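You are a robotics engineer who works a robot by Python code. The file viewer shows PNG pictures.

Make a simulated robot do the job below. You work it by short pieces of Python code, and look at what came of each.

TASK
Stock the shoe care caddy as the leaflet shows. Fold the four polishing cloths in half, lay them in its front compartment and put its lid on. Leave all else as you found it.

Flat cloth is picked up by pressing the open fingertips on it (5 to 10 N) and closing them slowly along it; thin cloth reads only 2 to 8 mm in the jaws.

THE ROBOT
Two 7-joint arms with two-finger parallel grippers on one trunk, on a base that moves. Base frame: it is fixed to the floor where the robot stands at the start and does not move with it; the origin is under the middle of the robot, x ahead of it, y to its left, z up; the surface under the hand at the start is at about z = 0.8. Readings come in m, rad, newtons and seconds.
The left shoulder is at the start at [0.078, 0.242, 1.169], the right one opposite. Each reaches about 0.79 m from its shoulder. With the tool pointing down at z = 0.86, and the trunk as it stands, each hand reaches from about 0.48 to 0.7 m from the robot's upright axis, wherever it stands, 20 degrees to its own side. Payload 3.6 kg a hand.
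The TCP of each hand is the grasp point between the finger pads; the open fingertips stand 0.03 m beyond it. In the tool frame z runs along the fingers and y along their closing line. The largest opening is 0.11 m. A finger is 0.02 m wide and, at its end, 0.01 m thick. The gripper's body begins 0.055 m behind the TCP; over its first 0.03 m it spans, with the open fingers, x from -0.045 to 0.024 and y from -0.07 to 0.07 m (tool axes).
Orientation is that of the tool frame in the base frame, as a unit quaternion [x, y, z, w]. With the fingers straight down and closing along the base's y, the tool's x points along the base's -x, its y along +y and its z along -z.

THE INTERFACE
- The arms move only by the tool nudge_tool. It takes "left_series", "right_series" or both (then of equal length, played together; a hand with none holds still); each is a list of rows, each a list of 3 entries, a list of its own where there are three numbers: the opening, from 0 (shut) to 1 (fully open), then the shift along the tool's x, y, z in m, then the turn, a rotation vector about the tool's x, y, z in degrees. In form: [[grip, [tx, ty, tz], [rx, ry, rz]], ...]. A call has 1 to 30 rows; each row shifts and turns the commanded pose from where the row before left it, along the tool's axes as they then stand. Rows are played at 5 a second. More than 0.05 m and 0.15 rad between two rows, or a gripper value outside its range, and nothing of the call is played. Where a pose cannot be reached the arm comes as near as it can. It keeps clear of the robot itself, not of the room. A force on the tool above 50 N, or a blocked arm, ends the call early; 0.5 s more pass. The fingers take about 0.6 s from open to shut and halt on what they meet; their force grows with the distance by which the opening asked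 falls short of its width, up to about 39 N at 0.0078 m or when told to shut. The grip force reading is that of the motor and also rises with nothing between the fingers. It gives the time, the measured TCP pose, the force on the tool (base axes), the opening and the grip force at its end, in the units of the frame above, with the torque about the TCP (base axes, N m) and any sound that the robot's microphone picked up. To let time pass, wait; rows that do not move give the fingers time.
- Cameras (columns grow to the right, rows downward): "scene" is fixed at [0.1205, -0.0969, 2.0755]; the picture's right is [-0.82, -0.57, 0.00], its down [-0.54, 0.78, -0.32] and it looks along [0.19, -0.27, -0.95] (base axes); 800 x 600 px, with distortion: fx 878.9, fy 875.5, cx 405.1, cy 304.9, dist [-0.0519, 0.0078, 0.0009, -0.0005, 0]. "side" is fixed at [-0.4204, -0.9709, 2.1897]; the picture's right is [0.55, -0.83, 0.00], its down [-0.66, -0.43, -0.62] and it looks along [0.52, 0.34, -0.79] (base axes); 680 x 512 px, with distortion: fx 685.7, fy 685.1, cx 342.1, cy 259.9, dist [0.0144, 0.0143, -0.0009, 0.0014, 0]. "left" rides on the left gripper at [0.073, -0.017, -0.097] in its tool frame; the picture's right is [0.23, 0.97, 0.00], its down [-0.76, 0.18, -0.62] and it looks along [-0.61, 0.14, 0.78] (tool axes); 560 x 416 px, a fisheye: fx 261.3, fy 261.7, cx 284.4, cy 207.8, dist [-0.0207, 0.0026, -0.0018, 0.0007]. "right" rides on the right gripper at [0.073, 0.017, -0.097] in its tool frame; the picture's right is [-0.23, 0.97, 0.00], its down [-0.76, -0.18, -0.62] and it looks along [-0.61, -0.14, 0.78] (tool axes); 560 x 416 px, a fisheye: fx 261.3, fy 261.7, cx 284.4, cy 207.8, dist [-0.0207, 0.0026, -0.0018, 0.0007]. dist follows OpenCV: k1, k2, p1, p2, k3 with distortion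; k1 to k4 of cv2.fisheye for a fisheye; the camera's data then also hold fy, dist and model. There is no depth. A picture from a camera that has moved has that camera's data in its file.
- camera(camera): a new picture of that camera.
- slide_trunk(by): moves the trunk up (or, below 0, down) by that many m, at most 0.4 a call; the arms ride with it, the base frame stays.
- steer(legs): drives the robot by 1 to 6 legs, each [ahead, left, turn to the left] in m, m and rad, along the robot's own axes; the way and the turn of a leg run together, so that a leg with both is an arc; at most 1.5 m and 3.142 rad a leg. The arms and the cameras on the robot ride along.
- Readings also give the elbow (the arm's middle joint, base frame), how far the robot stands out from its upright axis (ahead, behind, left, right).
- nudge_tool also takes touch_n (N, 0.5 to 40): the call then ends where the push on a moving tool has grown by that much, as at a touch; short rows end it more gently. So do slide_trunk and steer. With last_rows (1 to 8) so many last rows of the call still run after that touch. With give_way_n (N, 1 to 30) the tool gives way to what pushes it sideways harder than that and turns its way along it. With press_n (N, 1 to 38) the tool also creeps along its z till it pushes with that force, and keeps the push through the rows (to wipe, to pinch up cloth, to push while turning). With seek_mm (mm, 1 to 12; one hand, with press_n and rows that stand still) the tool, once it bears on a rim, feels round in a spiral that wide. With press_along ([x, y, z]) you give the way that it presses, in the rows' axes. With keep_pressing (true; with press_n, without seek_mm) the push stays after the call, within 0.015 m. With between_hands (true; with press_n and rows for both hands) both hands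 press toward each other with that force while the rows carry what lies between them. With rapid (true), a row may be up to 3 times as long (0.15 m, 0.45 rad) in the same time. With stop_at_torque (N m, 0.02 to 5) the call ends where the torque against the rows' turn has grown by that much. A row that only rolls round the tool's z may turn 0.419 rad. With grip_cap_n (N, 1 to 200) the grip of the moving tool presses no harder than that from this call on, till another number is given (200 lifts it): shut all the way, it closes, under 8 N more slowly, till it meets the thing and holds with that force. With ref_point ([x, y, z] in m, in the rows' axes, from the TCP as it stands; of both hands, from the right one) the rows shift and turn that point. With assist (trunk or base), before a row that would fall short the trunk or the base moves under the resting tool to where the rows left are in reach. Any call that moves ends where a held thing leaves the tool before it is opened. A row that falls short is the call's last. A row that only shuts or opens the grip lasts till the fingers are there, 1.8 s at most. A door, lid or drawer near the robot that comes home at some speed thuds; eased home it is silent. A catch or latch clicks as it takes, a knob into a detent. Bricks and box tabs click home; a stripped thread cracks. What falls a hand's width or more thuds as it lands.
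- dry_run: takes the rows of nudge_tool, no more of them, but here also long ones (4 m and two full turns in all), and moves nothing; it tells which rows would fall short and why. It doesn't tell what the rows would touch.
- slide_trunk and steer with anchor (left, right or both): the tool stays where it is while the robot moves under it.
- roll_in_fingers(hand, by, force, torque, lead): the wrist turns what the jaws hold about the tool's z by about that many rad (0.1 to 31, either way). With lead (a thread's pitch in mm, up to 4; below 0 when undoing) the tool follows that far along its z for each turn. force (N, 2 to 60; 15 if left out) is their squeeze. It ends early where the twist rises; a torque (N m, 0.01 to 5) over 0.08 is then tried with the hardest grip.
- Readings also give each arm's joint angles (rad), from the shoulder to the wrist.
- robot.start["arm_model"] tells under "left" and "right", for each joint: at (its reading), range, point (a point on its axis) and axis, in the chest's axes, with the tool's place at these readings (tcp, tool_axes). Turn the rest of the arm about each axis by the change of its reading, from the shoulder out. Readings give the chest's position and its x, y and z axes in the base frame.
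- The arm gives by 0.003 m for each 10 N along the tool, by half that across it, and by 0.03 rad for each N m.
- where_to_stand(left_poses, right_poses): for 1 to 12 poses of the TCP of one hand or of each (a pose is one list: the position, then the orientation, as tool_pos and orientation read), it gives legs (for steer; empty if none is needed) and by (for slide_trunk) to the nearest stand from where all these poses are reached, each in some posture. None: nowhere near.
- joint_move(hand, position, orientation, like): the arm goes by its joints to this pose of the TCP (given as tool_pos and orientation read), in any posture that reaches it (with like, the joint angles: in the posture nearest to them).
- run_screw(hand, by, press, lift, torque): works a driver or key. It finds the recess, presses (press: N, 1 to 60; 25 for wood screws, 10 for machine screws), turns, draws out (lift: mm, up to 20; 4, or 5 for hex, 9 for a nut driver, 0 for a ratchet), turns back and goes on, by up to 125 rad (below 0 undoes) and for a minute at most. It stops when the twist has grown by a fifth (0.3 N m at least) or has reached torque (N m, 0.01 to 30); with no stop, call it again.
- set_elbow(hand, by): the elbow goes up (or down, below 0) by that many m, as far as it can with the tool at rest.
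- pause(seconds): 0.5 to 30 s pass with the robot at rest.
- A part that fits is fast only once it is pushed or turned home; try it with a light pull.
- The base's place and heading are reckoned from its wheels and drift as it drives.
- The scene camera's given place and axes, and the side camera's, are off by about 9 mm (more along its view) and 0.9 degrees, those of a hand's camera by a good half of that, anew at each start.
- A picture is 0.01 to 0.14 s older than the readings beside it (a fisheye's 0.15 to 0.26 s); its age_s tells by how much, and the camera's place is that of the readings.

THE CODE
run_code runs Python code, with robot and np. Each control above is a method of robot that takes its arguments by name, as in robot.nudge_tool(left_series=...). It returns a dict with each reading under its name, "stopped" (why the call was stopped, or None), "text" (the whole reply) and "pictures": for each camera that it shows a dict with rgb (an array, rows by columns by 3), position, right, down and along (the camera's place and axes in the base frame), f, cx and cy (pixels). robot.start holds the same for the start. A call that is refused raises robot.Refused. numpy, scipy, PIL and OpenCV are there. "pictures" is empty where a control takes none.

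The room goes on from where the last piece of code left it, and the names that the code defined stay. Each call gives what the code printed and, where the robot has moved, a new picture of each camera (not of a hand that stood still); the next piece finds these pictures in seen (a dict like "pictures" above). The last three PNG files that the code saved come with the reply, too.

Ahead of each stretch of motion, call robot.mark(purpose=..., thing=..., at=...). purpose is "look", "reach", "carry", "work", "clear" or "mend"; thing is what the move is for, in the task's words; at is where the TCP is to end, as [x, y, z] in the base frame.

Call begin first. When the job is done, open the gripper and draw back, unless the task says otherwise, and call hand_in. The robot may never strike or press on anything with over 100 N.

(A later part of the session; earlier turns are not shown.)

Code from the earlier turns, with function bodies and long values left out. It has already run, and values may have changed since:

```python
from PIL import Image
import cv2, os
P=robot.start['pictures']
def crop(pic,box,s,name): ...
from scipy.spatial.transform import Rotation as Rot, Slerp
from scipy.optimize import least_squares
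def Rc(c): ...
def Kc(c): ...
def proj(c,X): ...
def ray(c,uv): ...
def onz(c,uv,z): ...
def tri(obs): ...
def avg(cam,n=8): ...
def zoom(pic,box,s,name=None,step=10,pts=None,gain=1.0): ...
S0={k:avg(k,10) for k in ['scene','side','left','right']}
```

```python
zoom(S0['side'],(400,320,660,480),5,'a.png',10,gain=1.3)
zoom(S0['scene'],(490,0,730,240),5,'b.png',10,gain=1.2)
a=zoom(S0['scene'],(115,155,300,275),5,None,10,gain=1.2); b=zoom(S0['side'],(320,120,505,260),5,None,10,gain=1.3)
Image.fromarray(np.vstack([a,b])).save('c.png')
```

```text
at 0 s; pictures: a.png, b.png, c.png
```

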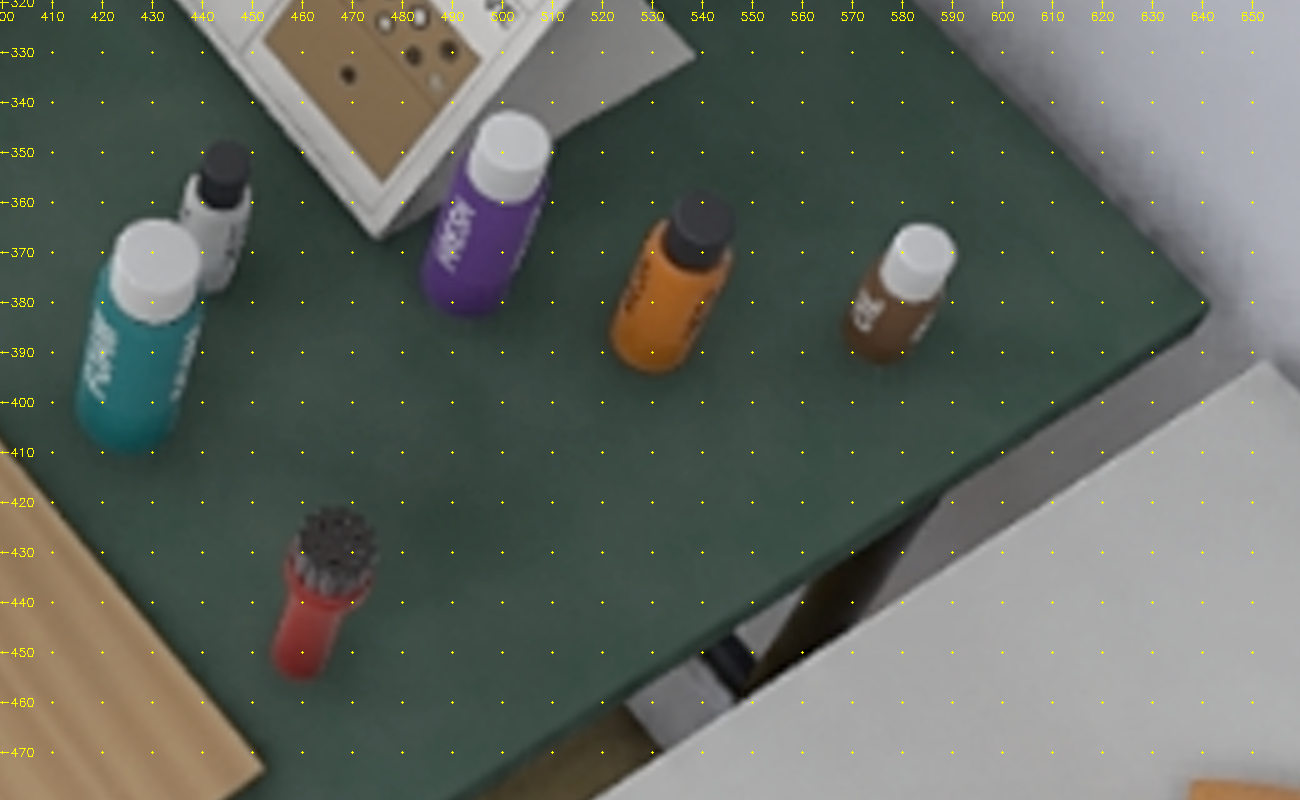

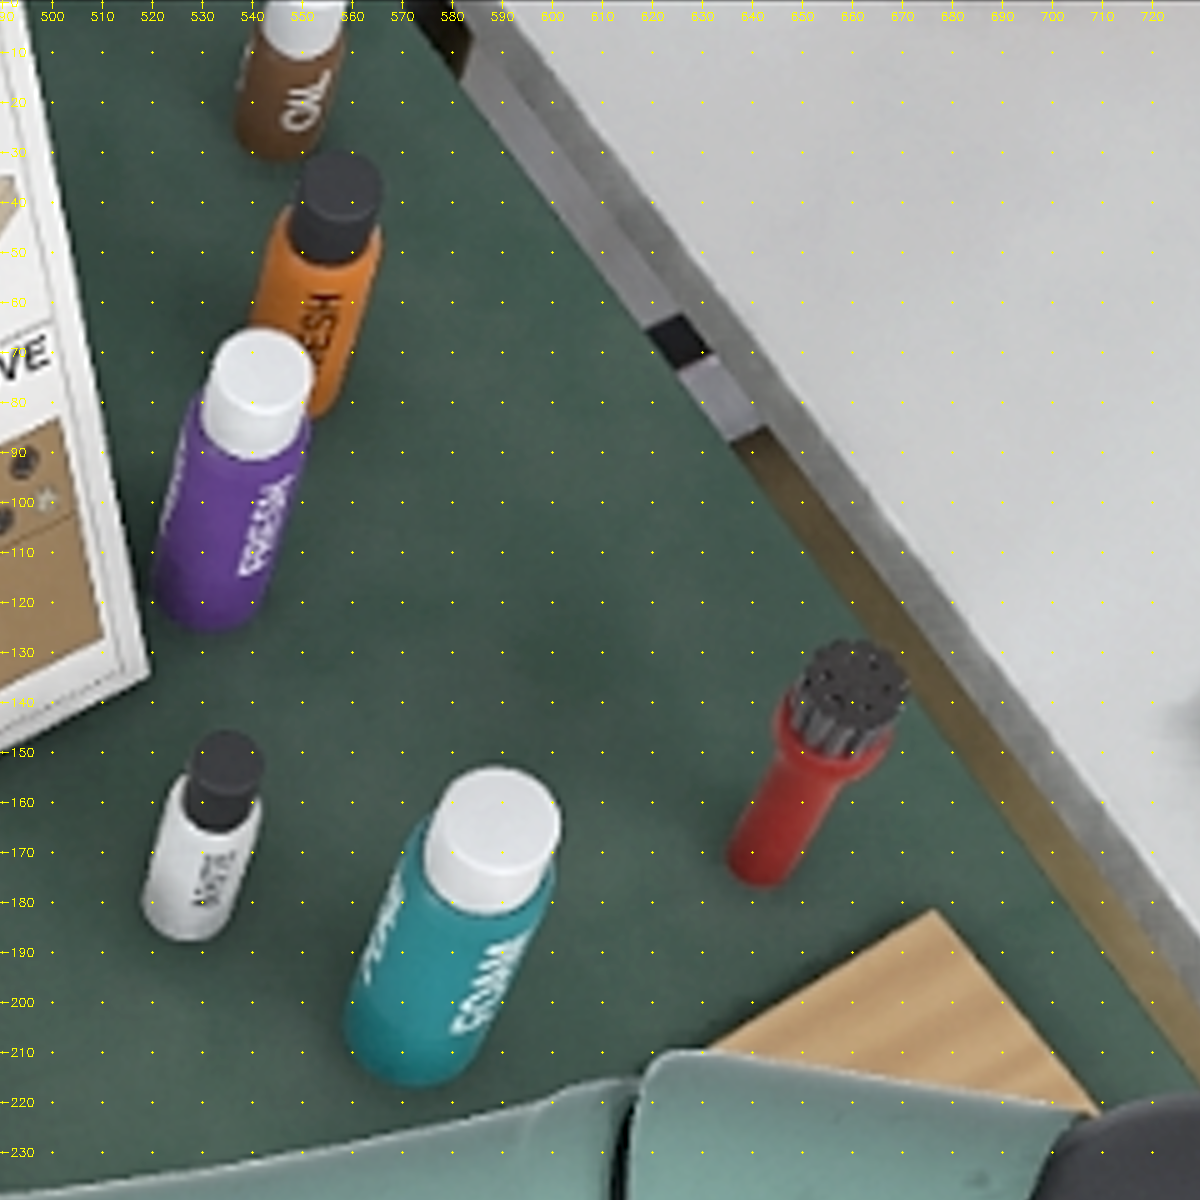

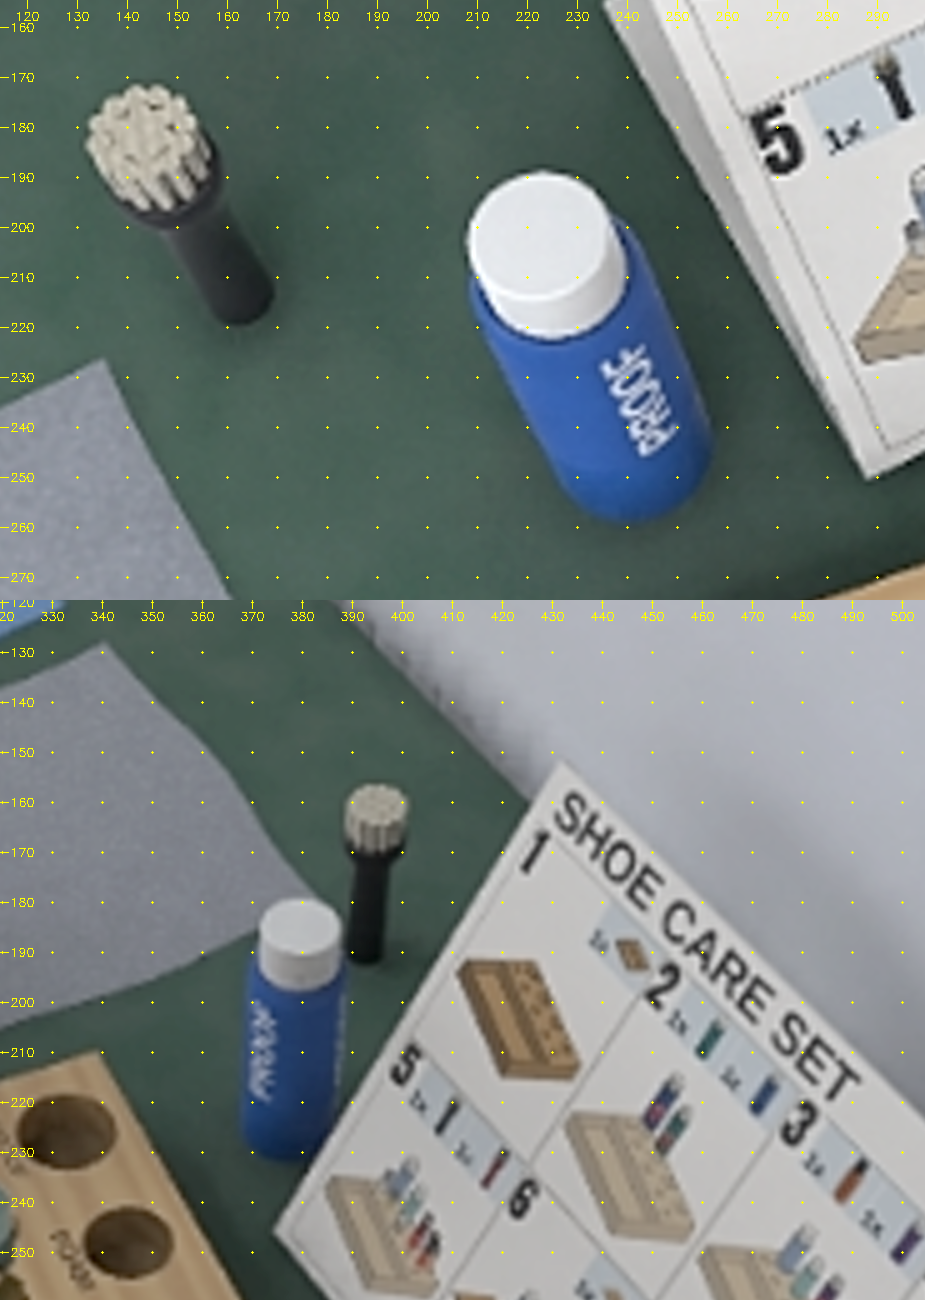

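```python
zoom(S0['right'],(140,0,510,270),4,'a.png',20,gain=1.3)
zoom(S0['left'],(0,0,260,300),4,'b.png',20,gain=1.3)
zoom(S0['right'],(0,40,180,300),5,'c.png',10,gain=1.3)
```

```text
at 0 s; pictures: a.png, b.png, c.png
```

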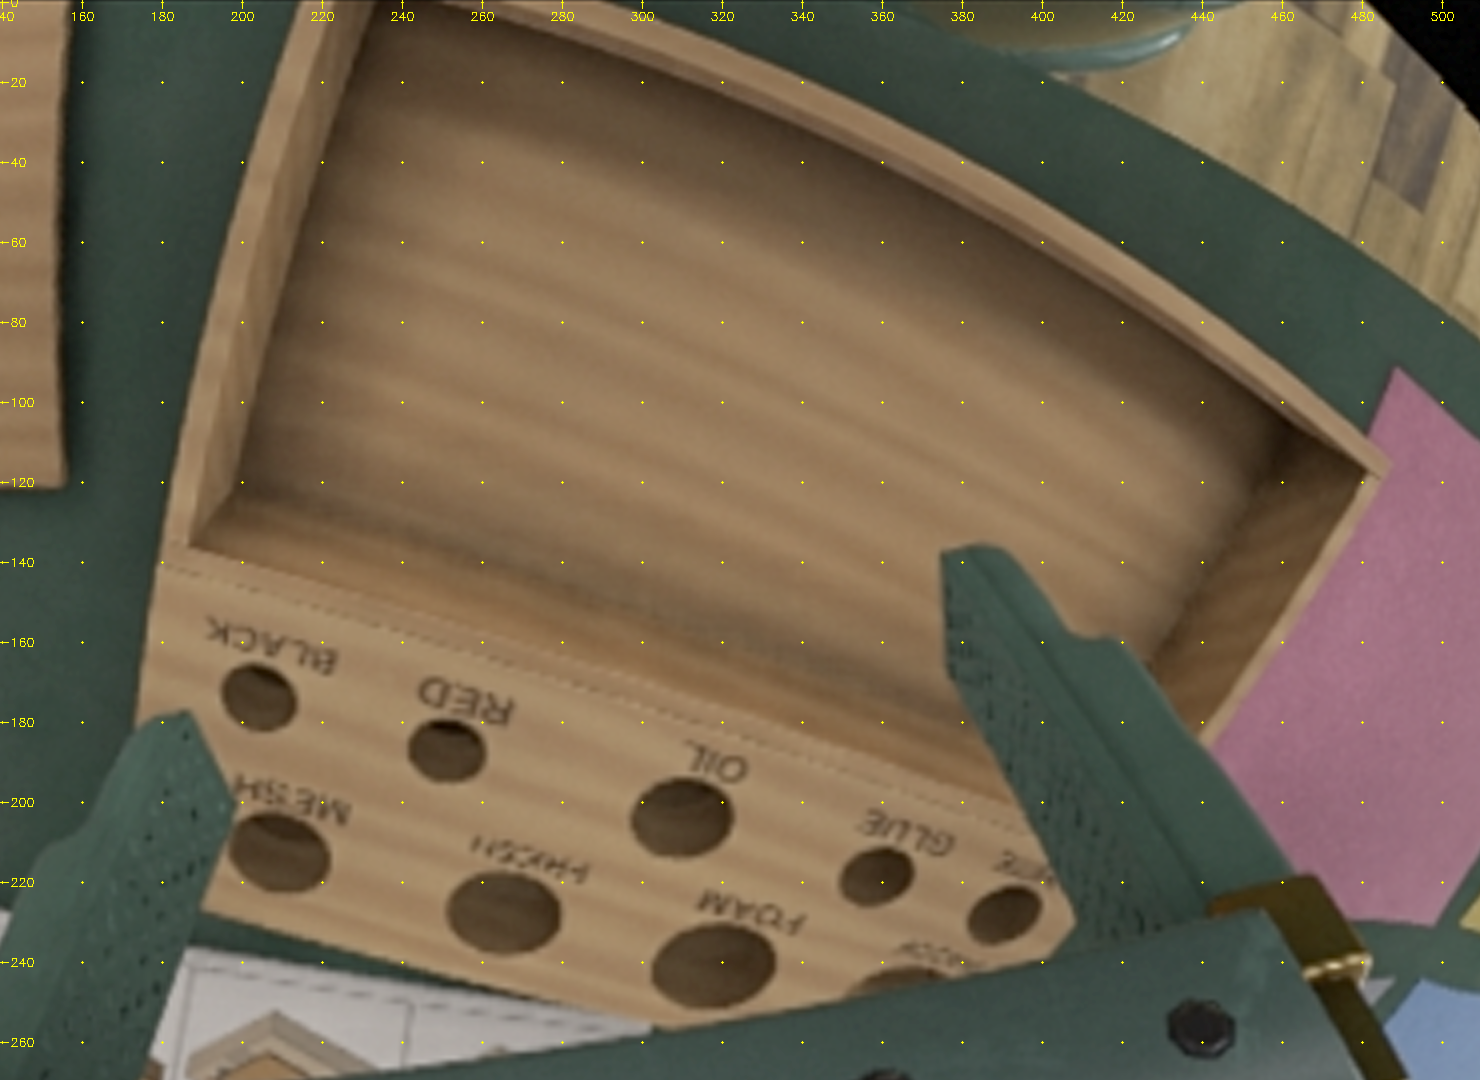

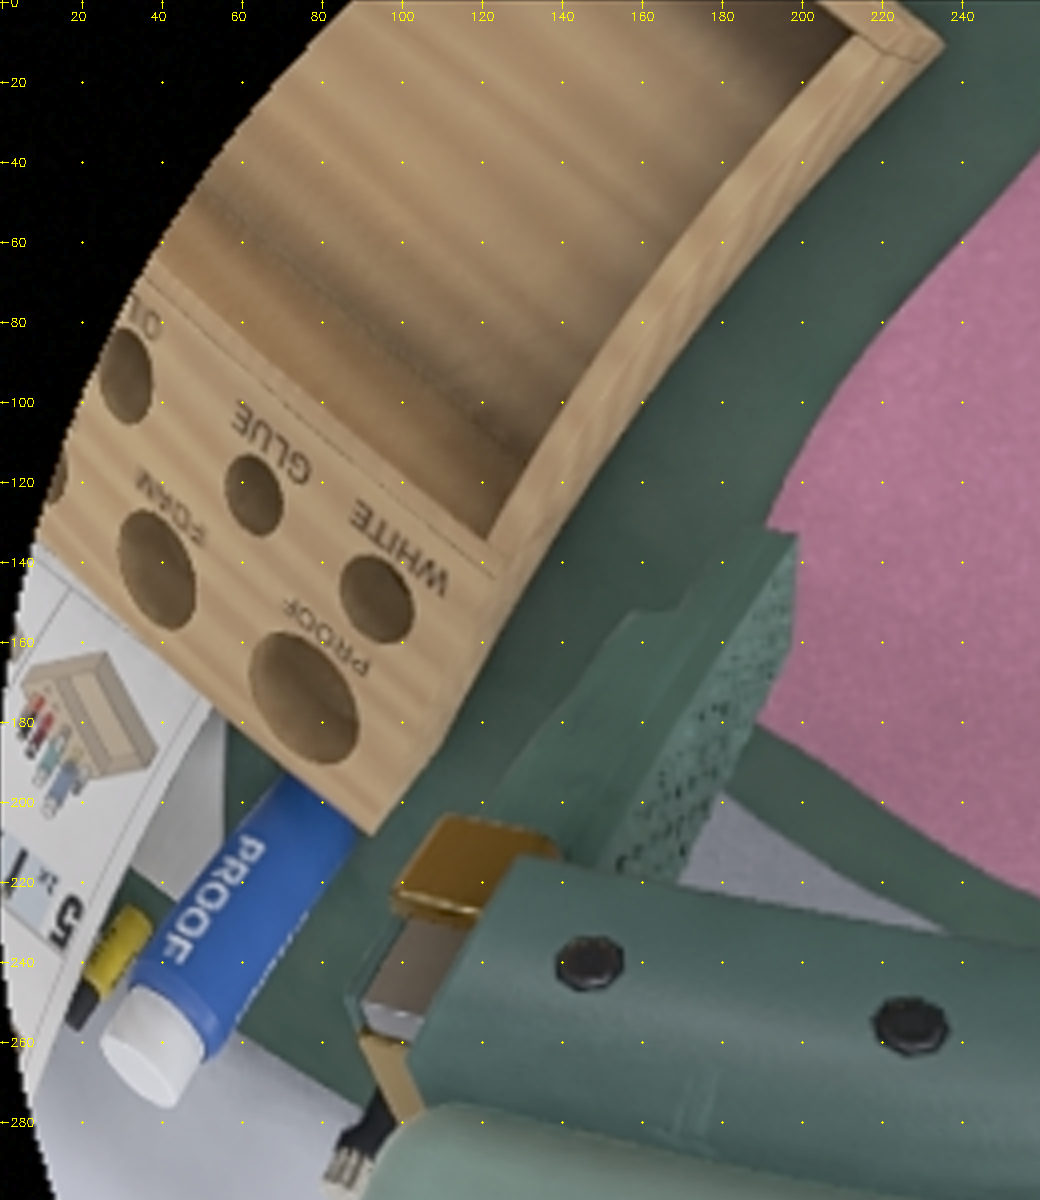

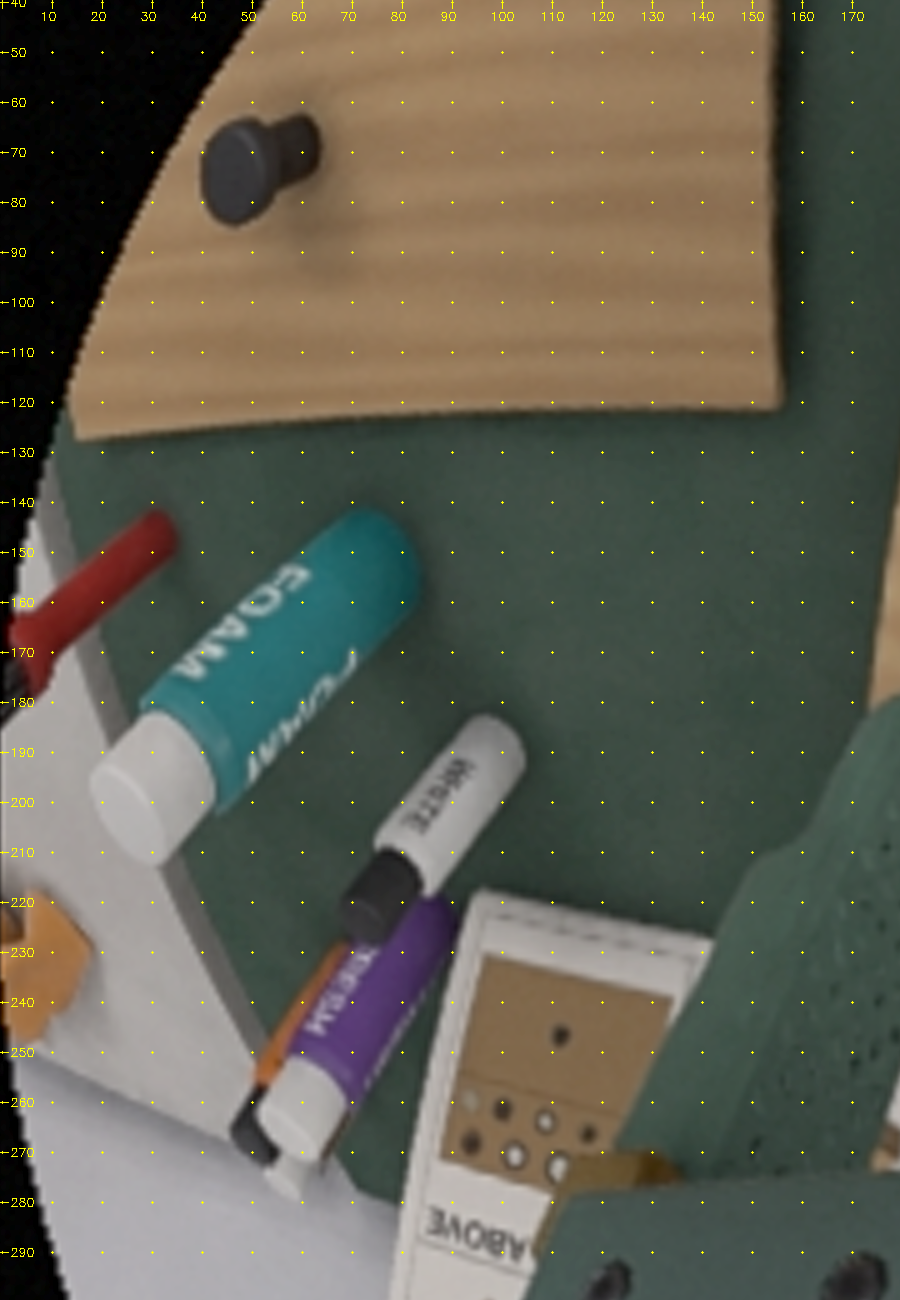

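```python
def Z(x0,y0,s): return lambda X,Y:((X+0.5)/s+x0-0.5,(Y+0.5)/s+y0-0.5)
VIEWS={}  # name -> (cam dict, camera id)
OBS=[]    # (view, point, uv, sigma)
for k in S0: VIEWS[k+'0']=(S0[k],k)
def add(view,z,d,sig=0.5):
    for p,xy in d.items(): OBS.append((view,p,np.array(z(*xy)),sig))
add('scene0',Z(210,200,4),dict(cBL=(62,378),cBR=(930,73),cFL=(332,1178),cFR=(1255,828),iFL=(357,1144),iBL=(199,713),iFR=(1225,813),hPROOF=(211,423),hFOAM=(418,349),hFRESH=(624,275.5),hWHITE=(226.5,580),hGLUE=(380,524.5),hOIL=(574,455),lfBL=(315,204)))
add('side0',Z(230,195,4),dict(cBL=(438,61),cBR=(665,457),cBRb=(657,508),cFRb=(172,686),iFR=(174,623),iBR=(438,526),hPROOF=(413,125),hFOAM=(463,214),hFRESH=(515,308),hMESH=(570,407),hRED=(449,384),hBLACK=(490,460),lidBL=(506,640),lidFL=(242,803),lidBR=(892,1113),knob=(557,927),lfBL=(579,205)))
add('side0',Z(400,320,5),dict(tFOAM=(156,257),tWHITE=(226,161),tFRESH=(513,141),tMESH=(703,217),tOIL=(924,250),tRED=(338,538),lfBR=(377,240),lfSR=(696,56),tabBR=(1210,304)))
add('scene0',Z(490,0,5),dict(tFOAM=(499,818),tWHITE=(228,763),tFRESH=(263,370),tMESH=(341,186),tRED=(857,681),lfBR=(151,674),lidBR=(934,908)))
add('scene0',Z(115,155,5),dict(tPROOF=(540,234),tBLACK=(141,134),grBR=(104,358)))
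add('side0',Z(320,120,5),dict(tPROOF=(300,326),tBLACK=(377,206),lfTL=(562,159),grBL=(104,41)))
add('scene0',Z(215,0,5),dict(lfTL=(-3,417),lfSL=(103,775)),1.0)
add('right0',Z(140,0,4),dict(iBR=(189,546),cFL=(1391,465),iFL=(1365,468),hBLACK=(259,697),hRED=(447,750),hOIL=(682,817),hGLUE=(877,877),hWHITE=(1004,915),hMESH=(280,852),hFRESH=(504,913),hFOAM=(713,966),lidBL=(66,487),pkFR=(1396,366)))
add('right0',Z(0,40,5),dict(knob=(234,174),lidBR=(76,440),tFOAM=(121,817),lfBR=(478,890)),1.0)
add('left0',Z(0,0,4),dict(iFL=(855,33),iBL=(488,541),cBL=(374,836),hOIL=(126,375),hGLUE=(254,494),hWHITE=(377,599),hFOAM=(157,569),hPROOF=(304,697),tPROOF=(135,1072)))
I=lambda X,Y:(X,Y)
add('scene0',I,dict(pkFR=(285.5,536),pkBR=(208.5,382),pkBL=(54,465),grFR=(195,366),grFL=(38,439),lidFL=(572,385)),1.0)
add('left0',I,dict(pkFR=(286,6),pkFL=(432,141)),1.0)
add('side0',Z(100,40,3.5),dict(pkFL=(249,547),pkBL=(537,430),grFL=(579,408),ylFL=(126,327),ylFR=(223,512),ylBR=(513,412),blFR=(560,386),blBR=(815,285),blBL=(674,132),tabBL=(795,72)),1.0)
add('scene0',I,dict(blFR=(20,453),ylBR=(38,478)),1.0)
add('left0',I,dict(ylFR=(448,159),ylFL=(487,234)),1.0)
for p in sorted(set(o[1] for o in OBS)):
    ob=[(VIEWS[o[0]][0],o[2]) for o in OBS if o[1]==p]
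    if len(ob)>1: print(p,*tri(ob))
```

```text
blFR [0.6983 0.0553 0.8053] [array([ 0.4, -0.3]), array([0.4, 0.9])]
cBL [ 0.5874 -0.2988  0.8485] [array([-0.2,  3.5]), array([0.5, 2.7]), array([-1.2,  6. ])]
cBR [ 0.3925 -0.5832  0.8686] [array([-0.3, -0.6]), array([-0.4,  0.3])]
cFL [ 0.3275 -0.1261  0.8523] [array([1. , 1.4]), array([-0.3,  1.6])]
grFL [0.6885 0.0255 0.805 ] [array([1. , 2.2]), array([ 1. , -0.7])]
hBLACK [ 0.338  -0.4973  0.8603] [array([-0.6,  0.9]), array([0.3, 2. ])]
hFOAM [ 0.4849 -0.3833  0.8526] [array([-0.2,  3.1]), array([-0.2,  2.6]), array([-0.1, -0.8]), array([-2.3,  7. ])]
hFRESH [ 0.4401 -0.4505  0.8598] [array([-0.8,  1.2]), array([-0.2,  1. ]), array([-0.6,  2.1])]
hGLUE [ 0.4543 -0.3219  0.8496] [array([1.2, 3.5]), array([-1.7, -2.6]), array([-2.1,  6.6])]
hMESH [ 0.3974 -0.5159  0.8579] [array([-0.3,  0.9]), array([0.5, 1.6])]
hOIL [ 0.4127 -0.3845  0.8496] [array([0.9, 3.1]), array([-1.5, -2.6]), array([-1.9,  5.7])]
hPROOF [ 0.53   -0.3163  0.8501] [array([0.1, 3.7]), array([0.2, 2.9]), array([-1.9,  7.2])]
hRED [ 0.3707 -0.4475  0.8596] [array([-0.4,  0.9]), array([0.5, 1.9])]
hWHITE [ 0.4872 -0.2731  0.8484] [array([1.3, 3.7]), array([-1.8, -2.3]), array([-2.1,  6.8])]
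iBL [ 0.4707 -0.2357  0.8267] [array([3.6, 0.9]), array([1.2, 4.2])]
iBR [ 0.2842 -0.4974  0.8618] [array([-0.3,  0.3]), array([0., 1.])]
iFL [ 0.3243 -0.1376  0.8529] [array([1.6, 4.2]), array([ 0.6, -0.7]), array([-6.3,  6.2])]
iFR [ 0.1491 -0.409   0.8618] [array([-0.6, -1.3]), array([-0.8,  0.4])]
knob [ 0.1202 -0.6802  0.8458] [array([-0.5,  0.3]), array([-0.1,  0.9])]
lfBL [ 0.5671 -0.4211  0.8142] [array([0.3, 0.6]), array([ 0.3, -0.2])]
lfBR [ 0.3883 -0.7999  0.808 ] [array([0.1, 1.3]), array([-3.2,  1.3]), array([-1.8,  0.7])]
lfTL [ 0.7005 -0.4878  1.0764] [array([ 0.8, -0.8]), array([0.9, 1.8])]
lidBL [ 0.2655 -0.5557  0.8143] [array([-0.6,  0.6]), array([-0.1,  1.4])]
lidBR [ 0.1373 -0.871   0.818 ] [array([-0.7,  1.5]), array([-3.3, -1.2]), array([-1.2, -0.4])]
lidFL [ 0.0969 -0.4903  0.8179] [array([-0.9,  0.5]), array([-0.7, -1.4])]
pkBL [0.6459 0.0393 0.8047] [array([0.3, 0.7]), array([ 0.3, -0.2])]
pkFL [0.3888 0.1113 0.8463] [array([1.9, 0.8]), array([0.7, 0.6])]
pkFR [ 0.307  -0.0762  0.7993] [array([ 1.4, -0.5]), array([2.9, 1.5]), array([-2.4,  4.7])]
tBLACK [ 0.7688 -0.3574  0.9237] [array([0.9, 1.9]), array([ 0.9, -0.8])]
tFOAM [ 0.2516 -0.7445  0.945 ] [array([-0.2,  1. ]), array([-2.4, -0.1]), array([-1.3,  0.1])]
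tFRESH [ 0.3871 -0.8408  0.9393] [array([-0.3,  0.2]), array([-0.2, -0.5])]
tMESH [ 0.406  -0.9212  0.9258] [array([-0.3,  0.2]), array([-0.2, -0.5])]
tPROOF [ 0.6401 -0.3886  0.9493] [array([-0.7,  3.7]), array([1.4, 2.4]), array([-0.5,  4.6])]
tRED [ 0.1891 -0.8588  0.9296] [array([-1.4,  0.9]), array([-0.8, -2. ])]
tWHITE [ 0.3308 -0.7386  0.9063] [array([-0.6,  0.4]), array([-0.4, -1. ])]
ylBR [0.6505 0.0669 0.8075] [array([ 0.5, -0.3]), array([0.5, 1.1])]
ylFL [0.5454 0.4173 0.7912] [array([-1.6,  3.6]), array([-0.9,  5.6])]
ylFR [0.4035 0.15   0.8458] [array([1.2, 1.7]), array([3.3, 2.9])]
at 0 s; pictures: none, as the robot has not moved
```

```python
TABLE=lambda p: p[:2] in('pk','gr','yl','bl') or p.startswith('tab') or p.endswith('b')
CTOP=lambda p: (p[0] in 'hi' or p in('cBL','cBR','cFL','cFR'))
CAMS=['scene','side','left','right']
def corr(c,d,e=None):
    # d: rotvec(3) & shift(3) in camera axes ; e: world shift
    c=dict(c); R=Rc(c); c['position']=c['position']+R.T@d[3:6]+(0 if e is None else e)
    R2=Rot.from_rotvec(d[:3]).as_matrix()@R; c['right'],c['down'],c['along']=R2; return c
EXTRA=[]
def BA(verbose=True,post=0.002):
    global CAL,PT,ZT,ZC,VE
    cnt={}
    for o in OBS: cnt[o[1]]=cnt.get(o[1],0)+1
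    names=sorted(p for p in cnt if cnt[p]>1 or TABLE(p) or CTOP(p))
    hv=[v for v in VIEWS if VIEWS[v][1] in('left','right')]
    x0=[np.zeros(24),[0.81,0.855],np.zeros(3*len(hv))]
    for p in names:
        ob=[(VIEWS[o[0]][0],o[2]) for o in OBS if o[1]==p]
        x0.append(onz(*ob[0],0.81) if TABLE(p) else onz(*ob[0],0.855) if CTOP(p) else tri(ob)[0])
    x0=np.concatenate(x0); n0=26+3*len(hv)
    def un(x):
        cal={k:x[6*i:6*i+6] for i,k in enumerate(CAMS)}
        ve={v:x[26+3*i:29+3*i] for i,v in enumerate(hv)}
        return cal,ve,{p:x[n0+3*i:n0+3*i+3] for i,p in enumerate(names)}
    byv={v:[o for o in OBS if o[0]==v and o[1] in names] for v in VIEWS}
    def f(x,det=False):
        cal,ve,pt=un(x); r=[]; D=[]
        for v,(c,k) in VIEWS.items():
            if not byv[v]: continue
            cc=corr(c,cal[k],ve.get(v)); e=proj(cc,[pt[o[1]] for o in byv[v]])-np.array([o[2] for o in byv[v]])
            r.append((e/np.array([o[3] for o in byv[v]])[:,None]).ravel()); D+=[(v,o[1],ee) for o,ee in zip(byv[v],e)]
        if det: return D
        for k in CAMS:
            s=1 if k in('scene','side') else .55
            r+= [cal[k][:3]/(0.009*s),cal[k][3:]/(np.array([.005,.005,.009])*s)]
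        for v in hv: r.append(ve[v]/post)
        r.append([(pt[p][2]-x[24])/0.001 for p in names if TABLE(p)])
        r.append([(pt[p][2]-x[25])/0.0002 for p in names if CTOP(p)])
        for g in EXTRA: r.append(g(pt,x,cal,ve))
        return np.concatenate(r)
    s=least_squares(f,x0,loss='soft_l1',f_scale=2,x_scale=0.01)
    CAL,VE,PT=un(s.x); ZT,ZC=s.x[24:26]
    if verbose:
        print('cost',s.cost,'ZT',ZT,'ZC',ZC)
        for k in CAMS: print(k,np.degrees(CAL[k][:3]),CAL[k][3:])
        print(VE)
        for v,p,e in f(s.x,True):
            if np.abs(e).max()>1.3: print('  res',v,p,e.round(1))
BA()
for p in PT: print(p,PT[p])
```

```text
cost 61.30230268778199 ZT 0.8004714895359634 ZC 0.8519332068770396
scene [ 0.2675 -0.0249  0.7952] [-0.0017  0.0022  0.0104]
side [0.1666 0.1525 0.0684] [-0.0011  0.0021 -0.0091]
left [ 0.2939 -0.5761 -0.1847] [-0.0024  0.0045 -0.0028]
right [ 0.0039 -0.3238 -0.3253] [ 0.0009 -0.0035  0.0006]
{'left0': array([ 0.0015, -0.0009,  0.0016]), 'right0': array([-0.001 ,  0.0007, -0.0011])}
  res scene0 pkFR [ 0.2 -2.4]
  res right0 knob [19.5 -0.5]
blBL [1.018  0.1813 0.8005]
blBR [ 0.9129 -0.0479  0.8005]
blFR [0.6874 0.0618 0.8004]
cBL [ 0.581  -0.2934  0.8519]
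cBR [ 0.393  -0.5795  0.8519]
cBRb [ 0.3908 -0.5792  0.8005]
cFL [ 0.3221 -0.1228  0.8519]
cFR [ 0.1338 -0.4078  0.8519]
cFRb [ 0.1322 -0.4089  0.8005]
grBL [ 0.9007 -0.0851  0.8005]
grBR [ 0.7875 -0.3069  0.8005]
grFL [0.6792 0.0315 0.8004]
grFR [ 0.5642 -0.1875  0.8005]
hBLACK [ 0.3347 -0.4945  0.8519]
hFOAM [ 0.4816 -0.3789  0.8519]
hFRESH [ 0.4375 -0.446   0.8519]
hGLUE [ 0.4516 -0.317   0.852 ]
hMESH [ 0.3933 -0.5127  0.8519]
hOIL [ 0.4106 -0.3791  0.8519]
hPROOF [ 0.5252 -0.3115  0.8519]
hRED [ 0.3676 -0.4443  0.8519]
hWHITE [ 0.4835 -0.2684  0.852 ]
iBL [ 0.4603 -0.224   0.8519]
iBR [ 0.2816 -0.4952  0.8519]
iFL [ 0.3224 -0.1358  0.8519]
iFR [ 0.1451 -0.4062  0.8519]
knob [ 0.1285 -0.6738  0.8019]
lfBL [ 0.5664 -0.415   0.799 ]
lfBR [ 0.3877 -0.7985  0.7972]
lfTL [ 0.7034 -0.4808  1.0612]
lidBL [ 0.2621 -0.5536  0.8036]
lidBR [ 0.1359 -0.8717  0.8053]
lidFL [ 0.0931 -0.4883  0.8056]
pkBL [0.6351 0.0453 0.8004]
pkBR [ 0.5322 -0.1804  0.8005]
pkFL [0.4053 0.1509 0.8004]
pkFR [ 0.3049 -0.0749  0.7996]
tBLACK [ 0.7695 -0.3494  0.9084]
tFOAM [ 0.251  -0.7429  0.9343]
tFRESH [ 0.3921 -0.8402  0.9191]
tMESH [ 0.4125 -0.9221  0.9037]
tPROOF [ 0.6341 -0.3818  0.9507]
tRED [ 0.1916 -0.8599  0.9104]
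tWHITE [ 0.3332 -0.7369  0.8881]
tabBL [1.1553 0.1389 0.8005]
tabBR [ 0.564  -1.1255  0.8005]
ylBR [0.641  0.0731 0.8005]
ylFL [0.5375 0.414  0.8004]
ylFR [0.4214 0.1936 0.8005]
at 0 s; pictures: none, as the robot has not moved
```

```python
OBS=[(o[0],'knobT' if o[1]=='knob' else o[1],o[2],o[3]) for o in OBS]
BA()
def cal(c,k,e=None): return corr(c,CAL[k],e)
C0={k:cal(S0[k],k,VE.get(k+'0')) for k in S0}
d=PT['tabBL']-PT['tabBR']; TH=np.arctan2(d[1],d[0])-np.pi/2
U=np.array([np.cos(TH),np.sin(TH),0]); V=np.array([-np.sin(TH),np.cos(TH),0]); EZ=np.array([0,0,1.])
print('TH',np.degrees(TH))
def T(p): p=np.array(p); return np.array([p@U,p@V,p[2]])
def W(u,v,z): return u*U+v*V+z*EZ
PT['tOIL']=None
for p in PT:
    if PT[p] is not None: print(p,T(PT[p]))
print('glue base',T(onz(C0['left'],(33.5,229.5),ZT)), 'ray top',[T(onz(C0['left'],(18.5,255.5),z)) for z in (0.87,0.88,0.89,0.9)])
print('oil base',T(onz(C0['side'],(575.5,386),ZT)),T(onz(C0['scene'],(545,24),ZT)),'top',[T(onz(C0['side'],(584.3,369.6),z)) for z in (0.87,0.88,0.89)])
def ortho(c,z,ur,vr,res,step=0.1):
    us=np.arange(ur[1],ur[0],-res); vs=np.arange(vr[1],vr[0],-res)
    UU,VV=np.meshgrid(us,vs,indexing='ij'); X=UU[...,None]*U+VV[...,None]*V+z*EZ
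    uv=proj(c,X.reshape(-1,3)).reshape(len(us),len(vs),2).astype(np.float32)
    o=cv2.remap(c['rgb'],uv[...,0],uv[...,1],cv2.INTER_CUBIC)
    if step:
        for u in np.arange(np.ceil(ur[0]/step)*step,ur[1],step):
            Y=int(round((ur[1]-u)/res)); cv2.putText(o,'%.2f'%u,(2,Y+4),0,0.4,(255,255,0),1)
            for v in np.arange(np.ceil(vr[0]/step)*step,vr[1],step):
                cv2.drawMarker(o,(int(round((vr[1]-v)/res)),Y),(255,255,0),cv2.MARKER_CROSS,5,1)
        for v in np.arange(np.ceil(vr[0]/step)*step,vr[1],step): cv2.putText(o,'%.2f'%v,(int((vr[1]-v)/res)-14,12),0,0.4,(255,255,0),1)
    return o
Image.fromarray(ortho(C0['scene'],ZT,(0.0,1.05),(-0.9,0.7),0.00125)).save('a.png')
Image.fromarray(ortho(C0['side'],ZT,(-0.2,1.05),(-1.0,0.9),0.0014)).save('b.png')
```

```text
cost 20.80064606702101 ZT 0.7954023065831236 ZC 0.8508727417777057
scene [ 0.244  -0.102   0.8514] [-0.0021  0.0022  0.0093]
side [0.2571 0.102  0.1318] [-0.0017  0.0009 -0.0094]
left [ 0.231  -0.4542 -0.1471] [-0.0026  0.0037 -0.0022]
right [-0.1284 -0.1289 -0.1438] [ 0.0007 -0.0034  0.0005]
{'left0': array([ 0.0014, -0.001 ,  0.0013]), 'right0': array([-0.0011,  0.0006, -0.001 ])}
  res scene0 pkFR [-0.1 -2. ]
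TH -24.96216436669674
blBL [0.8479 0.5957 0.7954]
blBR [0.8498 0.3436 0.7954]
blFR [0.5981 0.3465 0.7954]
cBL [ 0.6507 -0.0221  0.8509]
cBR [ 0.6013 -0.3612  0.8509]
cBRb [ 0.6008 -0.3596  0.7954]
cFL [0.3435 0.0232 0.8509]
cFR [ 0.2932 -0.3152  0.8509]
cFRb [ 0.2935 -0.3143  0.7954]
grBL [0.8545 0.3047 0.7954]
grBR [0.8459 0.0533 0.7954]
grFL [0.6035 0.3155 0.7954]
grFR [0.5919 0.0673 0.7954]
hBLACK [ 0.5127 -0.3089  0.8509]
hFOAM [ 0.5967 -0.1417  0.8509]
hFRESH [ 0.5852 -0.2212  0.8509]
hGLUE [ 0.5432 -0.0982  0.8509]
hMESH [ 0.5736 -0.3006  0.8509]
hOIL [ 0.5324 -0.1718  0.8509]
hPROOF [ 0.6077 -0.0621  0.8509]
hRED [ 0.5212 -0.2492  0.8509]
hWHITE [ 0.5515 -0.0405  0.8509]
iBL [ 0.5118 -0.0099  0.8509]
iBR [ 0.4648 -0.3321  0.8509]
iFL [0.3494 0.0119 0.8508]
iFR [ 0.3029 -0.3088  0.8509]
knobT [ 0.3913 -0.5699  0.8366]
lfBL [ 0.6889 -0.1387  0.7978]
lfBR [ 0.6886 -0.5621  0.7978]
lfTL [ 0.841  -0.1399  1.0603]
lidBL [ 0.4713 -0.3934  0.8038]
lidBR [ 0.491  -0.7348  0.8066]
lidFL [ 0.2904 -0.4053  0.8055]
pkBL [0.5576 0.3094 0.7954]
pkBR [0.5598 0.0602 0.7954]
pkFL [0.3037 0.3094 0.7954]
pkFR [0.3076 0.0604 0.7955]
tBLACK [0.8457 0.0071 0.9068]
tFOAM [ 0.5411 -0.5692  0.9352]
tFRESH [ 0.7103 -0.5978  0.9196]
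tMESH [ 0.7633 -0.6635  0.9044]
tPROOF [ 0.7363 -0.0797  0.9498]
tRED [ 0.5366 -0.7004  0.9113]
tWHITE [ 0.6132 -0.5291  0.8885]
tabBL [0.9906 0.6153 0.7954]
tabBR [ 0.9906 -0.7829  0.7954]
ylBR [0.5512 0.3372 0.7955]
ylFL [0.3129 0.6046 0.7954]
ylFR [0.3003 0.3552 0.7954]
glue base [ 0.9388 -0.2166  0.7954] ray top [array([ 0.9623, -0.2205,  0.87  ]), array([ 0.9336, -0.207 ,  0.88  ]), array([ 0.9049, -0.1934,  0.89  ]), array([ 0.8762, -0.1798,  0.9   ])]
oil base [ 0.8535 -0.716   0.7954] [ 0.8537 -0.7173  0.7954] top [array([ 0.8533, -0.7149,  0.87  ]), array([ 0.847 , -0.7175,  0.88  ]), array([ 0.8408, -0.7202,  0.89  ])]
at 0 s; pictures: a.png, b.png
```

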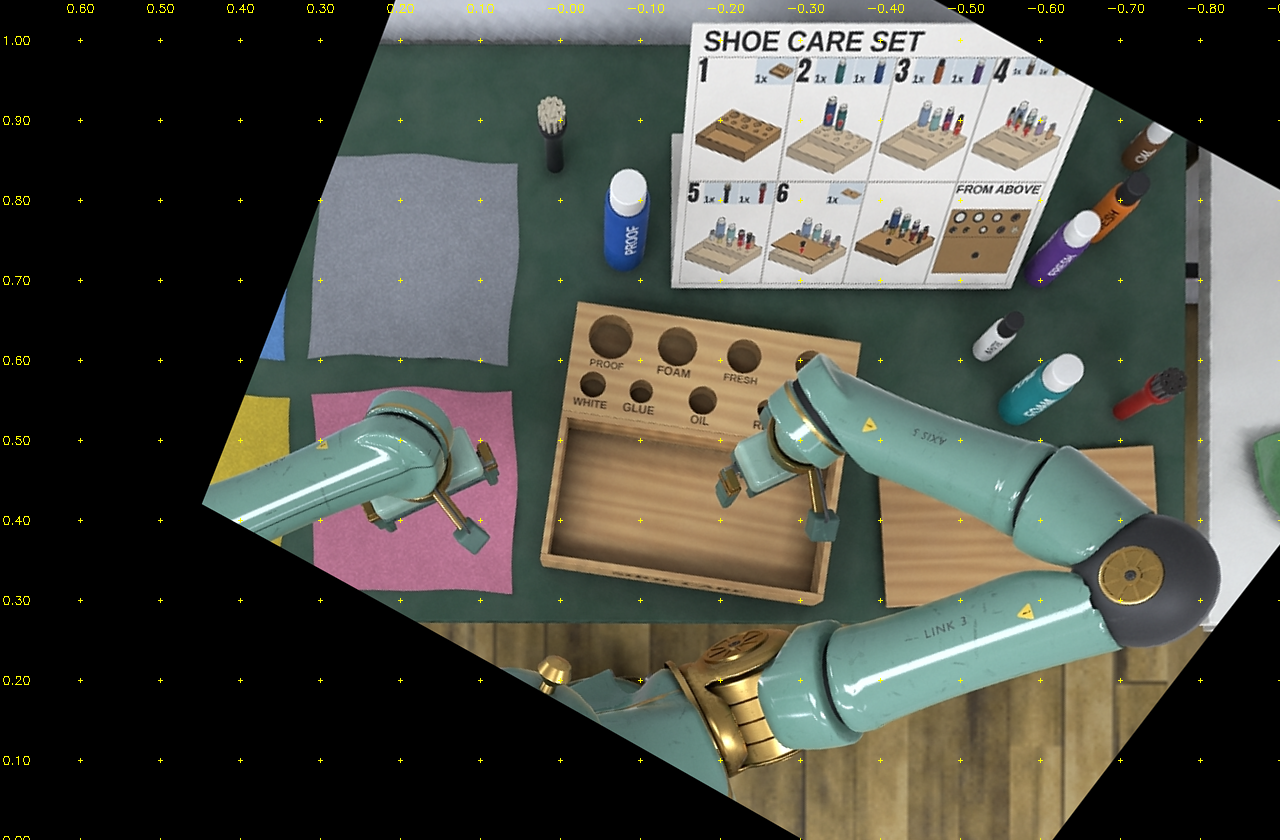

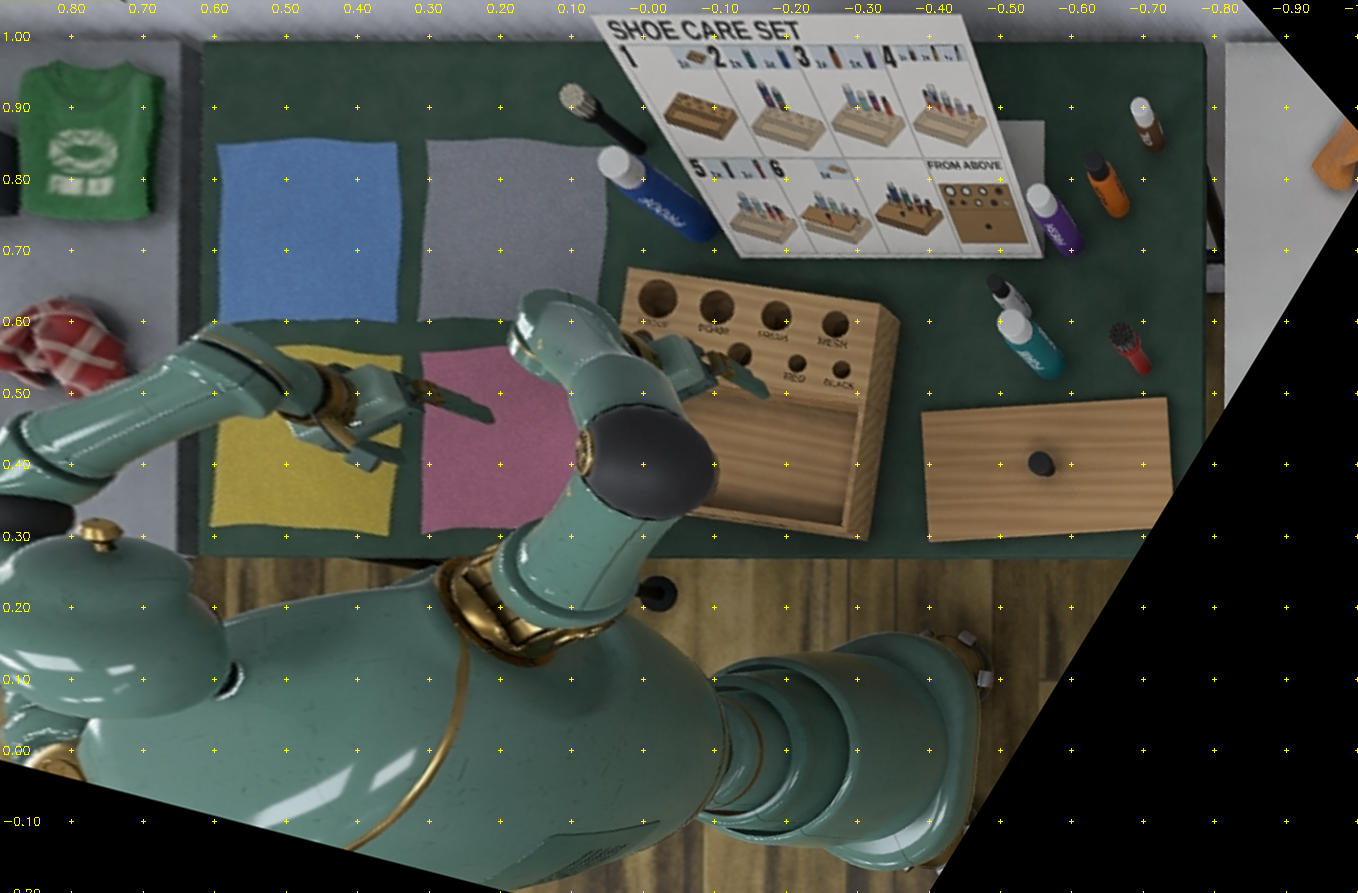

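```python
AM=robot.start['arm_model']
def rodr(a,t):
    K=np.array([[0,-a[2],a[1]],[a[2],0,-a[0]],[-a[1],a[0],0]]); return np.eye(3)+np.sin(t)*K+(1-np.cos(t))*K@K
for h in AM:
    m=AM[h]; m['A']=np.array(m['axis']); m['A']/=np.linalg.norm(m['A'],axis=1)[:,None]; m['P']=np.array(m['point']); m['lo'],m['hi']=np.array(m['range']).T
def fk(h,q,full=False):
    m=AM[h]; R=np.eye(3); t=np.zeros(3); ps=[];ax=[]
    for i in range(7):
        ps.append(R@m['P'][i]+t); ax.append(R@m['A'][i])
        Ri=rodr(m['A'][i],q[i]-m['at'][i]); t=R@(m['P'][i]-Ri@m['P'][i])+t; R=R@Ri
    p=R@np.array(m['tcp'])+t; Rt=R@np.array(m['tool_axes']).T
    return (p,Rt,np.array(ps),np.array(ax)) if full else (p,Rt)
ST=robot.start
def chest(st): return np.array(st['chest position']),np.array(st['chest axes']).T
cp,cR=chest(ST)
for h in('left','right'):
    p,R,ps,ax=fk(h,ST[h+'_joint angles'],True); print(cp+cR@p,Rot.from_matrix(cR@R).as_quat()); print(cp+ps@cR.T)
    p,R,ps,ax=fk(h,np.zeros(7),True); print('zero',p,'\n',ps,'\n',ax,'\n',R)
def ori(yaw,tilt=0,roll=0):
    # yaw (deg) in table frame: the way the hand faces (camera behind); tilt: fingers lean forward
    R0=np.array([[-1,0,0],[0,1,0],[0,0,-1.]])
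    return Rot.from_euler('z',TH+np.radians(yaw)).as_matrix()@Rot.from_euler('x',roll,degrees=True).as_matrix()@Rot.from_euler('y',-tilt,degrees=True).as_matrix()@R0
def pose(p,R): return list(map(float,p))+list(map(float,Rot.from_matrix(R).as_quat()))
def wts(l=None,r=None):
    kw={}
    if l: kw['left_poses']=[pose(*a) for a in l]
    if r: kw['right_poses']=[pose(*a) for a in r]
    o=robot.where_to_stand(**kw); return o['text']
g=W(0.939,-0.217,0.87)
for y,t in[(0,0),(-90,0),(-90,30),(-60,45),(-45,60),(-45,75)]:
    print(y,t,'L',wts(l=[(g,ori(y,t))])); print('   R',wts(r=[(g,ori(y,t))]))
print(T(onz(C0['side'],(191.5,291.5),0)))
```

```text
[ 0.4051 -0.0526  0.9868] [ 0.0006  1.      0.0007 -0.0035]
[[ 0.0775  0.1737  1.1689]
 [ 0.0775  0.2417  1.1688]
 [ 0.1708  0.2488  1.1684]
 [ 0.3908  0.236   1.1682]
 [ 0.4157  0.1427  1.1709]
 [ 0.4064 -0.0528  1.1768]
 [ 0.4061 -0.0528  1.1218]]
zero [ 0.0195  0.2417 -0.7898] 
 [[ 0.0194  0.1739  0.0002]
 [ 0.0193  0.2419  0.0002]
 [ 0.0194  0.2419 -0.0934]
 [ 0.0487  0.2419 -0.3118]
 [ 0.0195  0.2418 -0.404 ]
 [ 0.0195  0.2417 -0.5998]
 [ 0.0195  0.2418 -0.6548]] 
 [[ 0.     -1.      0.0002]
 [ 1.      0.      0.0005]
 [-0.0005  0.0002  1.    ]
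 [-0.     -1.      0.0002]
 [-0.0004  0.0002  1.    ]
 [-0.0002 -0.8658  0.5004]
 [-0.0004  0.0003  1.    ]] 
 [[-1.      0.      0.0004]
 [ 0.      1.     -0.0003]
 [-0.0004 -0.0003 -1.    ]]
[ 0.2771 -0.3858  1.0221] [ 0.0004  1.     -0.0005  0.0038]
[[ 0.0775 -0.1736  1.1688]
 [ 0.0775 -0.2417  1.1688]
 [ 0.06   -0.3144  1.2251]
 [ 0.0472 -0.4927  1.354 ]
 [ 0.133  -0.4723  1.3147]
 [ 0.2756 -0.3856  1.2121]
 [ 0.276  -0.3857  1.1571]]
zero [ 0.0198 -0.2418 -0.7898] 
 [[ 0.0194 -0.1734  0.0002]
 [ 0.0194 -0.2415  0.0002]
 [ 0.0195 -0.2416 -0.0934]
 [ 0.0488 -0.2416 -0.3118]
 [ 0.0196 -0.2417 -0.4039]
 [ 0.0196 -0.2417 -0.5997]
 [ 0.0197 -0.2417 -0.6547]] 
 [[ 0.     -1.      0.0002]
 [-1.     -0.     -0.0004]
 [ 0.0004 -0.0002 -1.    ]
 [ 0.0001 -1.      0.0003]
 [ 0.0003 -0.0002 -1.    ]
 [ 0.0003 -0.866  -0.5   ]
 [ 0.0004 -0.0002 -1.    ]] 
 [[-1.     -0.      0.0004]
 [-0.0001  1.     -0.0002]
 [-0.0004 -0.0002 -1.    ]]
0 0 L legs: [[0.075, -0.225, 0.0], [0.0, 0.0, -1.571]]
by: 0.0
   R legs: [[0.075, -0.225, 0.0], [0.0, 0.0, 0.524]]
by: 0.0
-90 0 L legs: [[0.075, -0.225, 0.0], [0.0, 0.0, -1.571]]
by: 0.0
   R legs: [[0.075, -0.225, 0.0], [0.0, 0.0, 0.524]]
by: 0.0
-90 30 L legs: [[0.075, -0.225, 0.0], [0.0, 0.0, -1.571]]
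by: 0.0
   R legs: [[0.15, -0.075, 0.0], [0.0, 0.0, 0.524]]
by: 0.0
-60 45 L legs: [[0.075, -0.225, 0.0], [0.0, 0.0, -1.571]]
by: 0.0
   R legs: [[0.15, -0.075, 0.0], [0.0, 0.0, 0.524]]
by: 0.0
-45 60 L legs: [[0.075, -0.075, 0.0], [0.0, 0.0, -1.571]]
by: -0.1
   R legs: [[0.15, -0.075, 0.0], [0.0, 0.0, 0.262]]
by: 0.0
-45 75 L legs: [[0.075, -0.075, 0.0], [0.0, 0.0, -1.571]]
by: -0.1
   R legs: [[0.075, -0.075, 0.0], [0.0, 0.0, 0.524]]
by: -0.1
[0.3307 0.5692 0.    ]
at 0 s; pictures: scene, side
```

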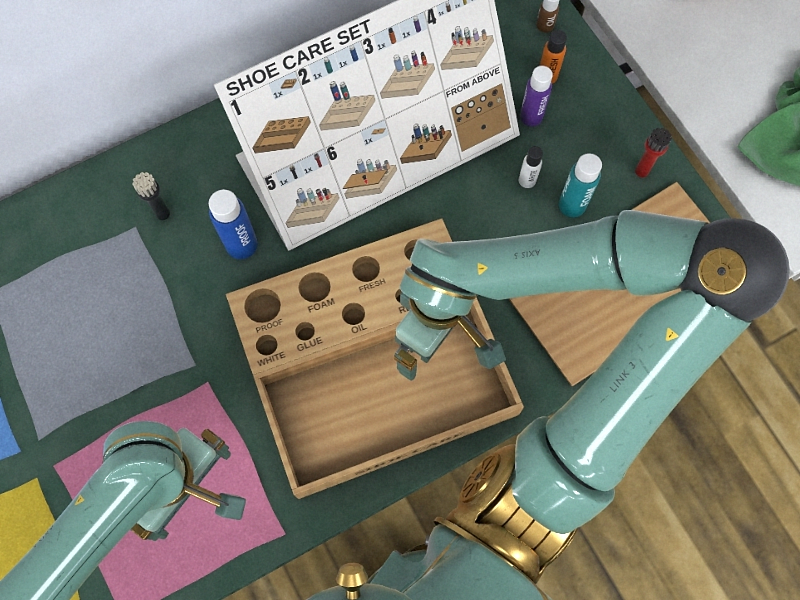

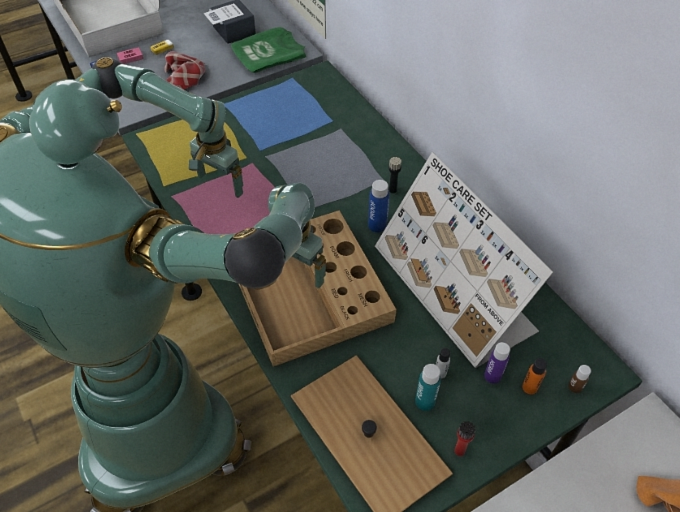

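```python
c=C0['side']; pts=[]
o=zoom(c,(0,60,300,512),3,None,0,gain=1.3)
def dr(o,c,X,box,s,col,closed=True):
    uv=proj(c,X); q=((uv-np.array(box[:2])+0.5)*s-0.5)
    cv2.polylines(o,[np.round(q*16).astype(np.int32)],closed,col,1,cv2.LINE_AA,4)
a=np.linspace(0,2*np.pi,60)
for z,r,col in[(0.05,0.27,(255,0,0)),(0.4,0.15,(0,255,0)),(0.6,0.12,(0,0,255)),(0.8,0.12,(255,255,0)),(0.8,0.16,(255,128,0))]:
    dr(o,c,np.c_[r*np.cos(a)-0.003,r*np.sin(a),z+0*a],(0,60),3,col)
for z in np.arange(0,1.5,0.1):
    q=(proj(c,[-0.003,0,z])[0]-[0,60]+0.5)*3; cv2.putText(o,'.%.1f'%z,(int(q[0]),int(q[1])),0,0.5,(255,0,255),1)
Image.fromarray(o).save('a.png')
zoom(C0['scene'],(280,400,640,600),3.5,'b.png',20,gain=1.3)
```

```text
at 0 s; pictures: a.png, b.png
```

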